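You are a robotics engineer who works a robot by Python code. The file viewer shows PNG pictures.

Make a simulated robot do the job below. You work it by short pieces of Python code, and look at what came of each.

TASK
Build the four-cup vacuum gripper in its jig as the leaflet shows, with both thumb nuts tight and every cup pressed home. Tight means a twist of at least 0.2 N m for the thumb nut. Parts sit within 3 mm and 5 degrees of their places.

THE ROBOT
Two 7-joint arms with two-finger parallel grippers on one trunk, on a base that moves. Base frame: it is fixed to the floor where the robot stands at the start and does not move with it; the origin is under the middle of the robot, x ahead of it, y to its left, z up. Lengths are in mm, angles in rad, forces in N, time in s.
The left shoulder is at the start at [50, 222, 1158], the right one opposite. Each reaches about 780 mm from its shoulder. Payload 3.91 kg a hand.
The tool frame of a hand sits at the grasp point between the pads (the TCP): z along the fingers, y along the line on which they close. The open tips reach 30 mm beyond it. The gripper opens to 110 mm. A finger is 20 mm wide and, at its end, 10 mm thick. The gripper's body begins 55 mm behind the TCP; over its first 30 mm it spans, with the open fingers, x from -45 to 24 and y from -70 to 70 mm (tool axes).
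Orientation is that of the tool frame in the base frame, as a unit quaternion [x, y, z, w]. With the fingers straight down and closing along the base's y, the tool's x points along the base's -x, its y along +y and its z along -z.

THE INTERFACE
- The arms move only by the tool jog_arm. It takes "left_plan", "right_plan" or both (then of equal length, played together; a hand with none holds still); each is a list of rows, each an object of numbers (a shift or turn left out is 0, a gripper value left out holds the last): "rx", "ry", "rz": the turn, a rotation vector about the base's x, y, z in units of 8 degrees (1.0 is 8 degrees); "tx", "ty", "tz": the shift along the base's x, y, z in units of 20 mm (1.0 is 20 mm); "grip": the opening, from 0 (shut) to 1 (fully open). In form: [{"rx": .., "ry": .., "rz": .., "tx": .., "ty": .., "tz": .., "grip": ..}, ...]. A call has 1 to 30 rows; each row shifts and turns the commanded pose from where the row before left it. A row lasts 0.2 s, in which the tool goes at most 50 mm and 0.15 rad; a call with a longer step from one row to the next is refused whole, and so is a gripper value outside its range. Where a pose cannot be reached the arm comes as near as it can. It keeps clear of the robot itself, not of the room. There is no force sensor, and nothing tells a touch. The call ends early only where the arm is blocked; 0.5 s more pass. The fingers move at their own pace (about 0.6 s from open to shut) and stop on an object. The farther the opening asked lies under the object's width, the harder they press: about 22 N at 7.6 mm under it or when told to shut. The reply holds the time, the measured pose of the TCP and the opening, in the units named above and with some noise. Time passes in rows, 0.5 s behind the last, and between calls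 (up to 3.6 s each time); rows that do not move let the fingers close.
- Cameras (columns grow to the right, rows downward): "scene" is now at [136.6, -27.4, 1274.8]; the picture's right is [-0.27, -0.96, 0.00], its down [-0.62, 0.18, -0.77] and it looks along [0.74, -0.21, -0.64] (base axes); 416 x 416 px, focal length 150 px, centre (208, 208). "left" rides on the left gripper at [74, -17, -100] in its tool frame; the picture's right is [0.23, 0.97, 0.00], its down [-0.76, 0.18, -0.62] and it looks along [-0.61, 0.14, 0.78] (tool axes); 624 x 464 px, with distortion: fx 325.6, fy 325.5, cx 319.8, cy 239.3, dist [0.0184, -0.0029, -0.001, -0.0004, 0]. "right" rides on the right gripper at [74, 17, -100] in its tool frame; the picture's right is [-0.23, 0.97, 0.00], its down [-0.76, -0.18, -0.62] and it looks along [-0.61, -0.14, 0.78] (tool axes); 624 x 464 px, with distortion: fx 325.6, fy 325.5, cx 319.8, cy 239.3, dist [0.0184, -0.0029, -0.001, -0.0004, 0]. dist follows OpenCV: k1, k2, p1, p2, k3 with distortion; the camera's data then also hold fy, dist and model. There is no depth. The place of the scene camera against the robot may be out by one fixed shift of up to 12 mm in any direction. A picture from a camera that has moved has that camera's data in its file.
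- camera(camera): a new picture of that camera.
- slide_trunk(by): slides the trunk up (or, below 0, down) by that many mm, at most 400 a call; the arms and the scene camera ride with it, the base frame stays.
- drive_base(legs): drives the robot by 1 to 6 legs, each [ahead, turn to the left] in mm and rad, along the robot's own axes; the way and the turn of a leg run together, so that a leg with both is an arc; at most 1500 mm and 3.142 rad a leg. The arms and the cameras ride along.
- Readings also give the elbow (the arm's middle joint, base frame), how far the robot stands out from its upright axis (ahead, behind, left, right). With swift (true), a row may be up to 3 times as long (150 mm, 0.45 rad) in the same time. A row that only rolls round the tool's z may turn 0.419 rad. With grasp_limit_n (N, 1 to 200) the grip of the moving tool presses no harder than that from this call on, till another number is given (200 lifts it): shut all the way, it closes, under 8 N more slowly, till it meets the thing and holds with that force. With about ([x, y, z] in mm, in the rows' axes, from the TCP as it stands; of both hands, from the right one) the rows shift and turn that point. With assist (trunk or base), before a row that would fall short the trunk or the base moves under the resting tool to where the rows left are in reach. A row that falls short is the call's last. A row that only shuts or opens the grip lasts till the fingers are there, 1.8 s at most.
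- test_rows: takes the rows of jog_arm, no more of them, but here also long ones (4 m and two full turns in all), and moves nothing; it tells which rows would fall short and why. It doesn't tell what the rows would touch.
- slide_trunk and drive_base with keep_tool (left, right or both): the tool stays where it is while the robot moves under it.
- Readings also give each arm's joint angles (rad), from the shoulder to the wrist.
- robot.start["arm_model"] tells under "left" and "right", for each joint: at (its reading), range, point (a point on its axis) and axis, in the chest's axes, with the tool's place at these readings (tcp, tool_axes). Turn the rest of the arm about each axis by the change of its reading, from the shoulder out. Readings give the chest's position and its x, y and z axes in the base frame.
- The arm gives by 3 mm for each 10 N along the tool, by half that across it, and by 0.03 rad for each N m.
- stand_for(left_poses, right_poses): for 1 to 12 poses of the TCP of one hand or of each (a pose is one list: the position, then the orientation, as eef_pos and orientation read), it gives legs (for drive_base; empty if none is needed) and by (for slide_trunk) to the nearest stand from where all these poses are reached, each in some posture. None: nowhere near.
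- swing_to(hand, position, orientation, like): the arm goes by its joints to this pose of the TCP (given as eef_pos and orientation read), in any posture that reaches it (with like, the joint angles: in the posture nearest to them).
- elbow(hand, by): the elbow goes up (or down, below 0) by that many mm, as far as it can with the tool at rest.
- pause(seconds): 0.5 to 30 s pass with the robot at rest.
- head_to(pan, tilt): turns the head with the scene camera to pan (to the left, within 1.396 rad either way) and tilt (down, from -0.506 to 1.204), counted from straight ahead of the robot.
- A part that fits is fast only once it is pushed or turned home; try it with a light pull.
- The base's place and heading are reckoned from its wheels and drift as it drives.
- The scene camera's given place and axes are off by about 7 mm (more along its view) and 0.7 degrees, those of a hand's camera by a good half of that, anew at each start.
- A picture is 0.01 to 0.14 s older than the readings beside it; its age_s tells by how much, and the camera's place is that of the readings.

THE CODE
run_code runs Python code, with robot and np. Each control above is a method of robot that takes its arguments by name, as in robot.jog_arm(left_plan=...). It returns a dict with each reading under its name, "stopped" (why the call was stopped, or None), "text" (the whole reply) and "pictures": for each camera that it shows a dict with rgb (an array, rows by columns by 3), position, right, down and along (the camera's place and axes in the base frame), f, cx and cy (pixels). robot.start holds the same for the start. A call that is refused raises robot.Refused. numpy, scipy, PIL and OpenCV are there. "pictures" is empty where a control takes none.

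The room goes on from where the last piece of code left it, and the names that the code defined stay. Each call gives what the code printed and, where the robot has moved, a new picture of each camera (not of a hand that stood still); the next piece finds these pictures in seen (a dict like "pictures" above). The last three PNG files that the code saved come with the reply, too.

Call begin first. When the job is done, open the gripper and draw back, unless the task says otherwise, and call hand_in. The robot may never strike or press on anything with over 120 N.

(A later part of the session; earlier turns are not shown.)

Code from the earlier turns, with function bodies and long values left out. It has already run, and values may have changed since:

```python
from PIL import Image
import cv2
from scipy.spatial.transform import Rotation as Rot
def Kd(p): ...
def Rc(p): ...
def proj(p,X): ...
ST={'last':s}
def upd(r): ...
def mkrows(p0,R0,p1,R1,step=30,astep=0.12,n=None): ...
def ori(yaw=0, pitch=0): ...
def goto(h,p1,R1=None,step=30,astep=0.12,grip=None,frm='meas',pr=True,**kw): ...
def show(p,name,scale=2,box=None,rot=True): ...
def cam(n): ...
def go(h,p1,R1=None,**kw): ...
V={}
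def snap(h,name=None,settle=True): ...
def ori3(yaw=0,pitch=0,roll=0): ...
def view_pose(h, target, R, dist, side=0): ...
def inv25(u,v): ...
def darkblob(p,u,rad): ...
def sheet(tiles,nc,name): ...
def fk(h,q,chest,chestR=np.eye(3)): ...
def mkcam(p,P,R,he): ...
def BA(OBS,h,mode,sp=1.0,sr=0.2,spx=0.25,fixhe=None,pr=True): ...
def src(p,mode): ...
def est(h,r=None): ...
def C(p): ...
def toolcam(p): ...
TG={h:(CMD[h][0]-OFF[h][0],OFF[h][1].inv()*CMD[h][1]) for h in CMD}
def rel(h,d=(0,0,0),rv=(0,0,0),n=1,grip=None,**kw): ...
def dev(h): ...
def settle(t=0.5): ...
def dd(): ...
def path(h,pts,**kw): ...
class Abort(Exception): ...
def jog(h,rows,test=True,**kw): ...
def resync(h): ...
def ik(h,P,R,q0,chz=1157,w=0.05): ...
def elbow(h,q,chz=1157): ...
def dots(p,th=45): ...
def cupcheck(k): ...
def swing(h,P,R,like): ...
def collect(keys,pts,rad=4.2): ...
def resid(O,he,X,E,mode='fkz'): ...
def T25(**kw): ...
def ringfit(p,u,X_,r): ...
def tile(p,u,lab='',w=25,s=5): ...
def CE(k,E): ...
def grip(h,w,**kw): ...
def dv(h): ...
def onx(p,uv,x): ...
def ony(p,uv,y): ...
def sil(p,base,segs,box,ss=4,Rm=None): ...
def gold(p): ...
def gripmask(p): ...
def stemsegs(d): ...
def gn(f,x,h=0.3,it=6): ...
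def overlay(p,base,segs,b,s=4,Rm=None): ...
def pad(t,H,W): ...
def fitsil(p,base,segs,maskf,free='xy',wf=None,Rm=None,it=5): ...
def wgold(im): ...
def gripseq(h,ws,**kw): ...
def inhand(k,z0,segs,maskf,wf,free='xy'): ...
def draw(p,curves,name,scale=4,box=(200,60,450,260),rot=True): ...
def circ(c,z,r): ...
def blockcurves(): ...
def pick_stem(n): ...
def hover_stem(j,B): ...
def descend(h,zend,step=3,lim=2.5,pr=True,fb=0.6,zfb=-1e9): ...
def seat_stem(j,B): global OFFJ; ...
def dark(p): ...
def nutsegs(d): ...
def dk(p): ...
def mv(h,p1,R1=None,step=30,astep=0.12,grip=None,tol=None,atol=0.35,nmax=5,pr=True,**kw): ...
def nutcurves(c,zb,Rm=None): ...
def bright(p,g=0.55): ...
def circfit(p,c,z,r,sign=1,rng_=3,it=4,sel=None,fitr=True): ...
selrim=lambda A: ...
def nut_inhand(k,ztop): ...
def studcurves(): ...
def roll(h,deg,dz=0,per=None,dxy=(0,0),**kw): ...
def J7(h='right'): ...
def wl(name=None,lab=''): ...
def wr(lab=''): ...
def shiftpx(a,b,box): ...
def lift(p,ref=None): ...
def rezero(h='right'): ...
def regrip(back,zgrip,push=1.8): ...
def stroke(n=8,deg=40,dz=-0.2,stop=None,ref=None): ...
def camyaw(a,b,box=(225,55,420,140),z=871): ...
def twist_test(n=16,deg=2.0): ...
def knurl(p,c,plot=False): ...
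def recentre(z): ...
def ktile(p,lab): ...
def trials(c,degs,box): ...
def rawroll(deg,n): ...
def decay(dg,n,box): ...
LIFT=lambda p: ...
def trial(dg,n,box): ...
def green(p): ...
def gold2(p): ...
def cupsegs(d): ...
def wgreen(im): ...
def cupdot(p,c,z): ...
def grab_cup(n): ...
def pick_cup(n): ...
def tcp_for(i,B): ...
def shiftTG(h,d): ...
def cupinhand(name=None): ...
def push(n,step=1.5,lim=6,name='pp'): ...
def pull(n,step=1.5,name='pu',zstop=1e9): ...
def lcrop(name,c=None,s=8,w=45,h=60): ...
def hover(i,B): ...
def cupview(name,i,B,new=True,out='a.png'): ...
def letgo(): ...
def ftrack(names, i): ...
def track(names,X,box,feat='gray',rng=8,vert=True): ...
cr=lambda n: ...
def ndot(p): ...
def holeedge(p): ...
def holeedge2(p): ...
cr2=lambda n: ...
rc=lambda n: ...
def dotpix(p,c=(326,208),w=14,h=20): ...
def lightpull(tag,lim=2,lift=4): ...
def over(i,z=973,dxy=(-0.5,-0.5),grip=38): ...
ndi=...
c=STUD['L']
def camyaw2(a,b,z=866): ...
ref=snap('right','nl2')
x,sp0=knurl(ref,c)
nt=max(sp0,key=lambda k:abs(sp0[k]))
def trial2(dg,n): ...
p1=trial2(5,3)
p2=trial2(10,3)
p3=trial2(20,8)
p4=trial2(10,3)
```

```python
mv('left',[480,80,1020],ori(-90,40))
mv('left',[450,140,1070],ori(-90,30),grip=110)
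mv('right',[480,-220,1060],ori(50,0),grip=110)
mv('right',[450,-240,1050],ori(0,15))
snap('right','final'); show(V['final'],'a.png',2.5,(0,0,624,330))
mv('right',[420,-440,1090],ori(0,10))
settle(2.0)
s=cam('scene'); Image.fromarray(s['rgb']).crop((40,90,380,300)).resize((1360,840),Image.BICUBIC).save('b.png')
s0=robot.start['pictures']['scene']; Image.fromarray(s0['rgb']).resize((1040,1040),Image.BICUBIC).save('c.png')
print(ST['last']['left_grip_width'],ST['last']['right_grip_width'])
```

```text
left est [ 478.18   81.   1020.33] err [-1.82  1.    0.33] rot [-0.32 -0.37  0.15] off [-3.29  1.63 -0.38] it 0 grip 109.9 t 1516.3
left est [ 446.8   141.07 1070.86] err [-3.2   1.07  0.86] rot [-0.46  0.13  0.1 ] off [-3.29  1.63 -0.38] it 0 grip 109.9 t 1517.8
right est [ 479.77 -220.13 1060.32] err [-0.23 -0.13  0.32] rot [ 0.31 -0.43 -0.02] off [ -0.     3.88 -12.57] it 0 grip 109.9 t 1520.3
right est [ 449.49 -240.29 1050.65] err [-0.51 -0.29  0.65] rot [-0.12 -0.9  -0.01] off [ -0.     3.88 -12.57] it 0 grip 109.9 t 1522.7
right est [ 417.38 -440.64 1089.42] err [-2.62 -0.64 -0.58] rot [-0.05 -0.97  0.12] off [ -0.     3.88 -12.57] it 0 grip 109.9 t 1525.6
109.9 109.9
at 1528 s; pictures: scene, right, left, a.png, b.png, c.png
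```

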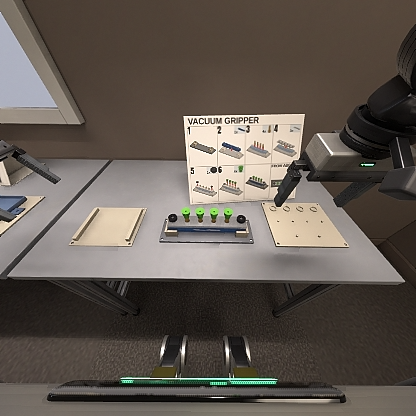

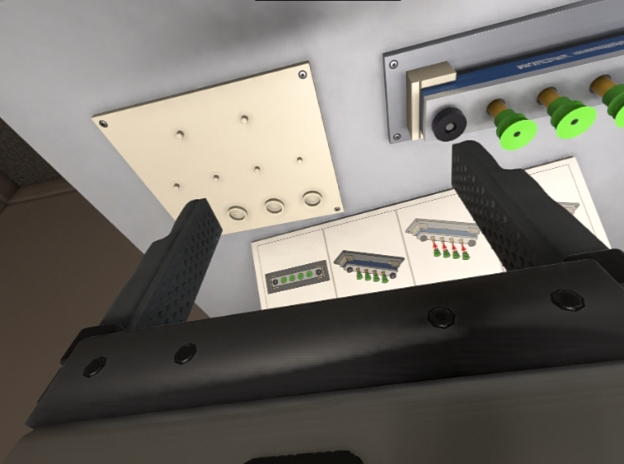

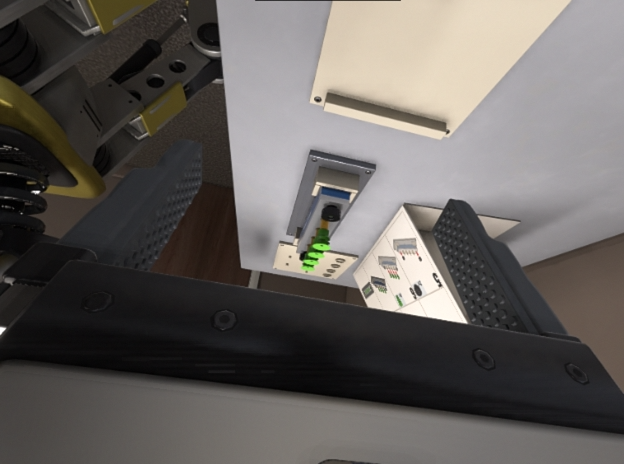

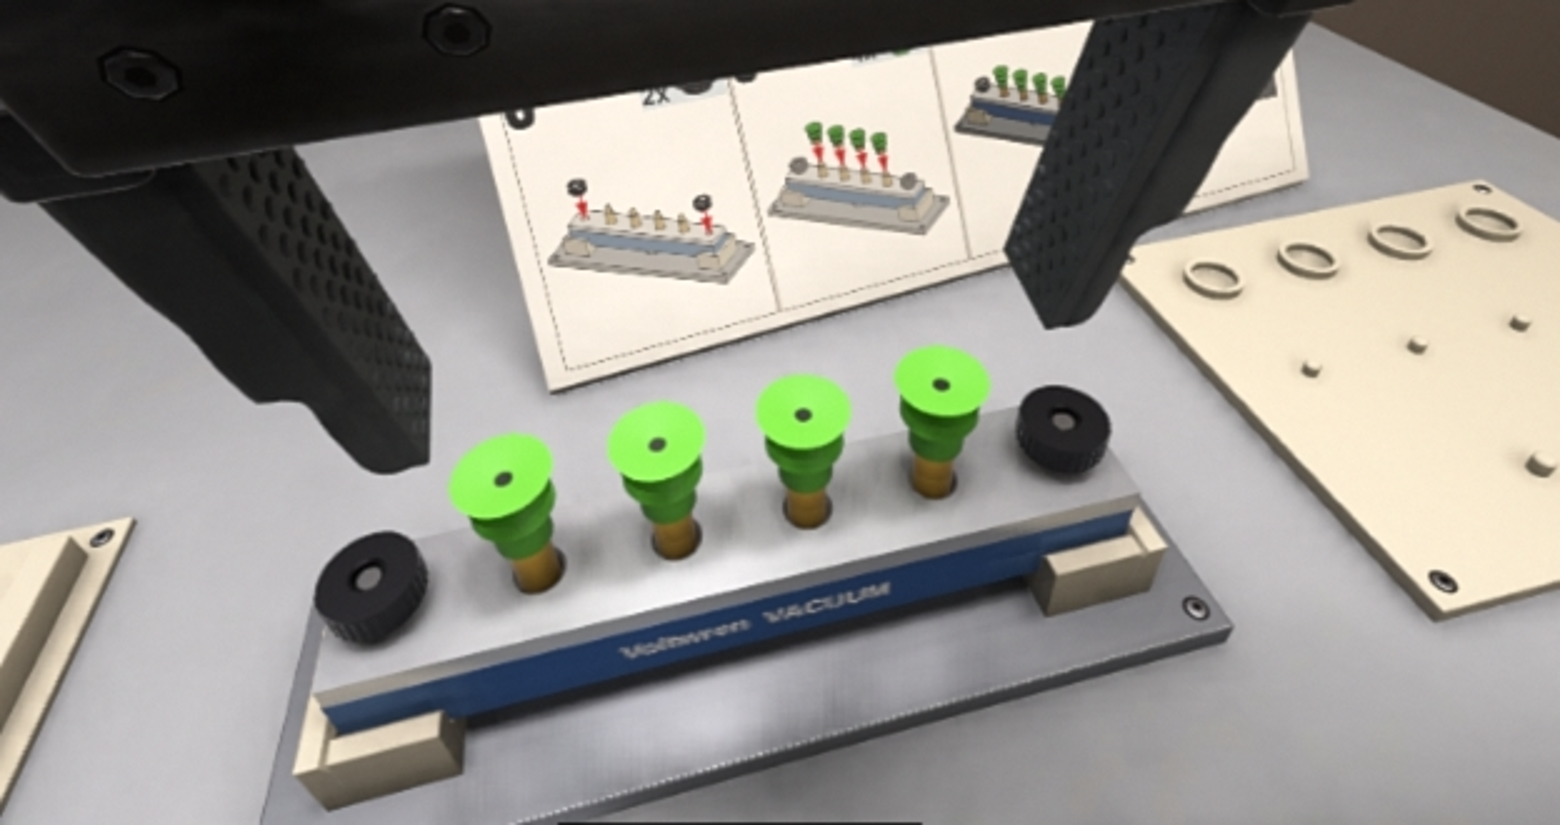

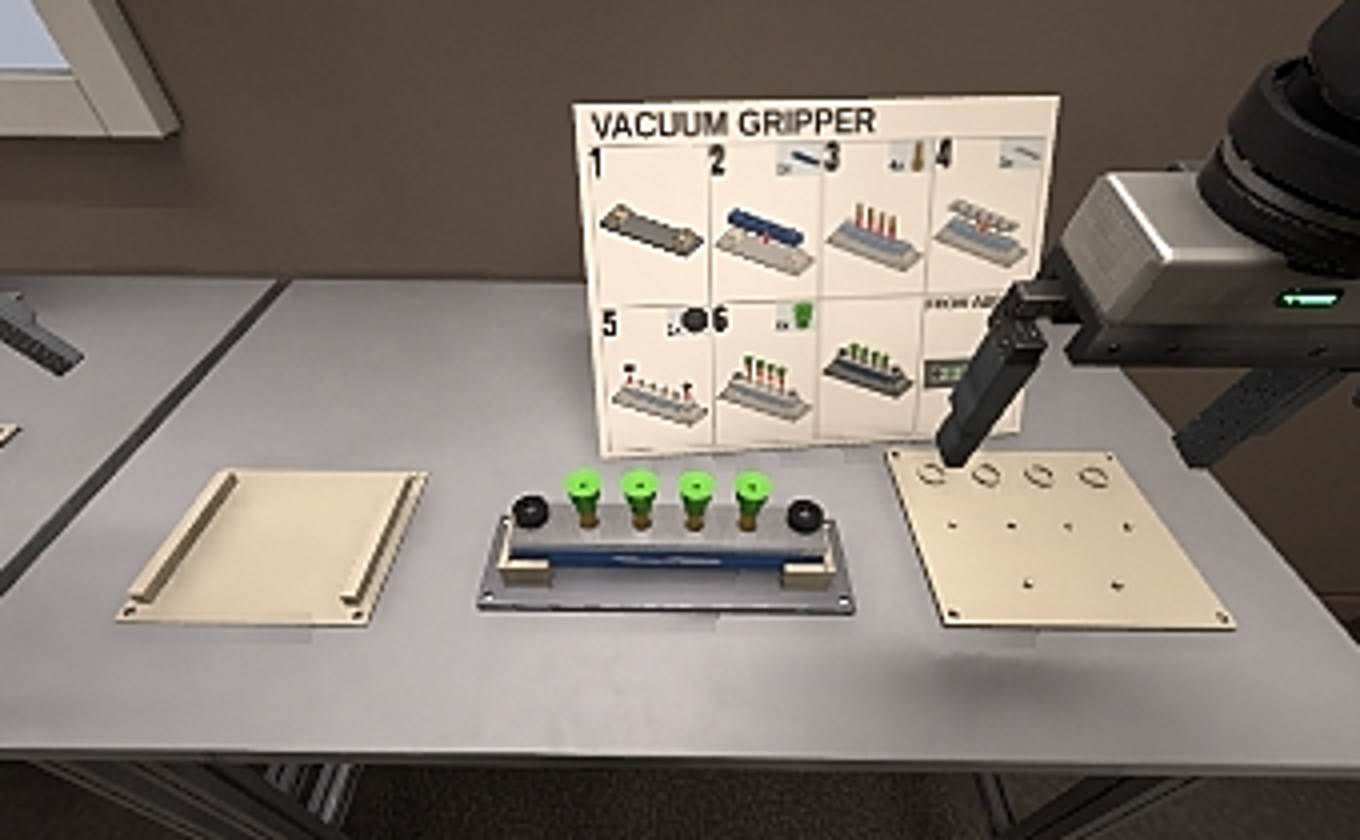

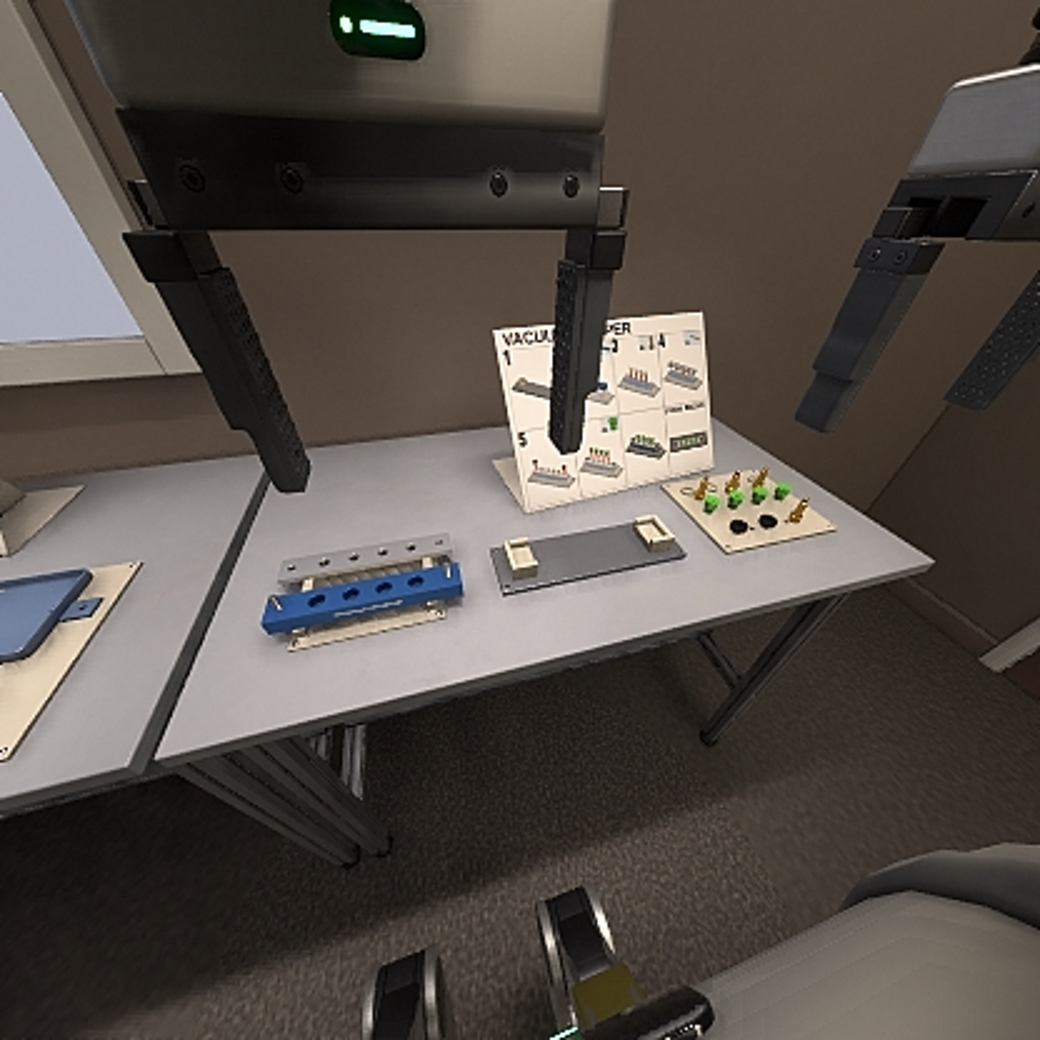

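Request:
hand_in()

```text
Handed in.
```

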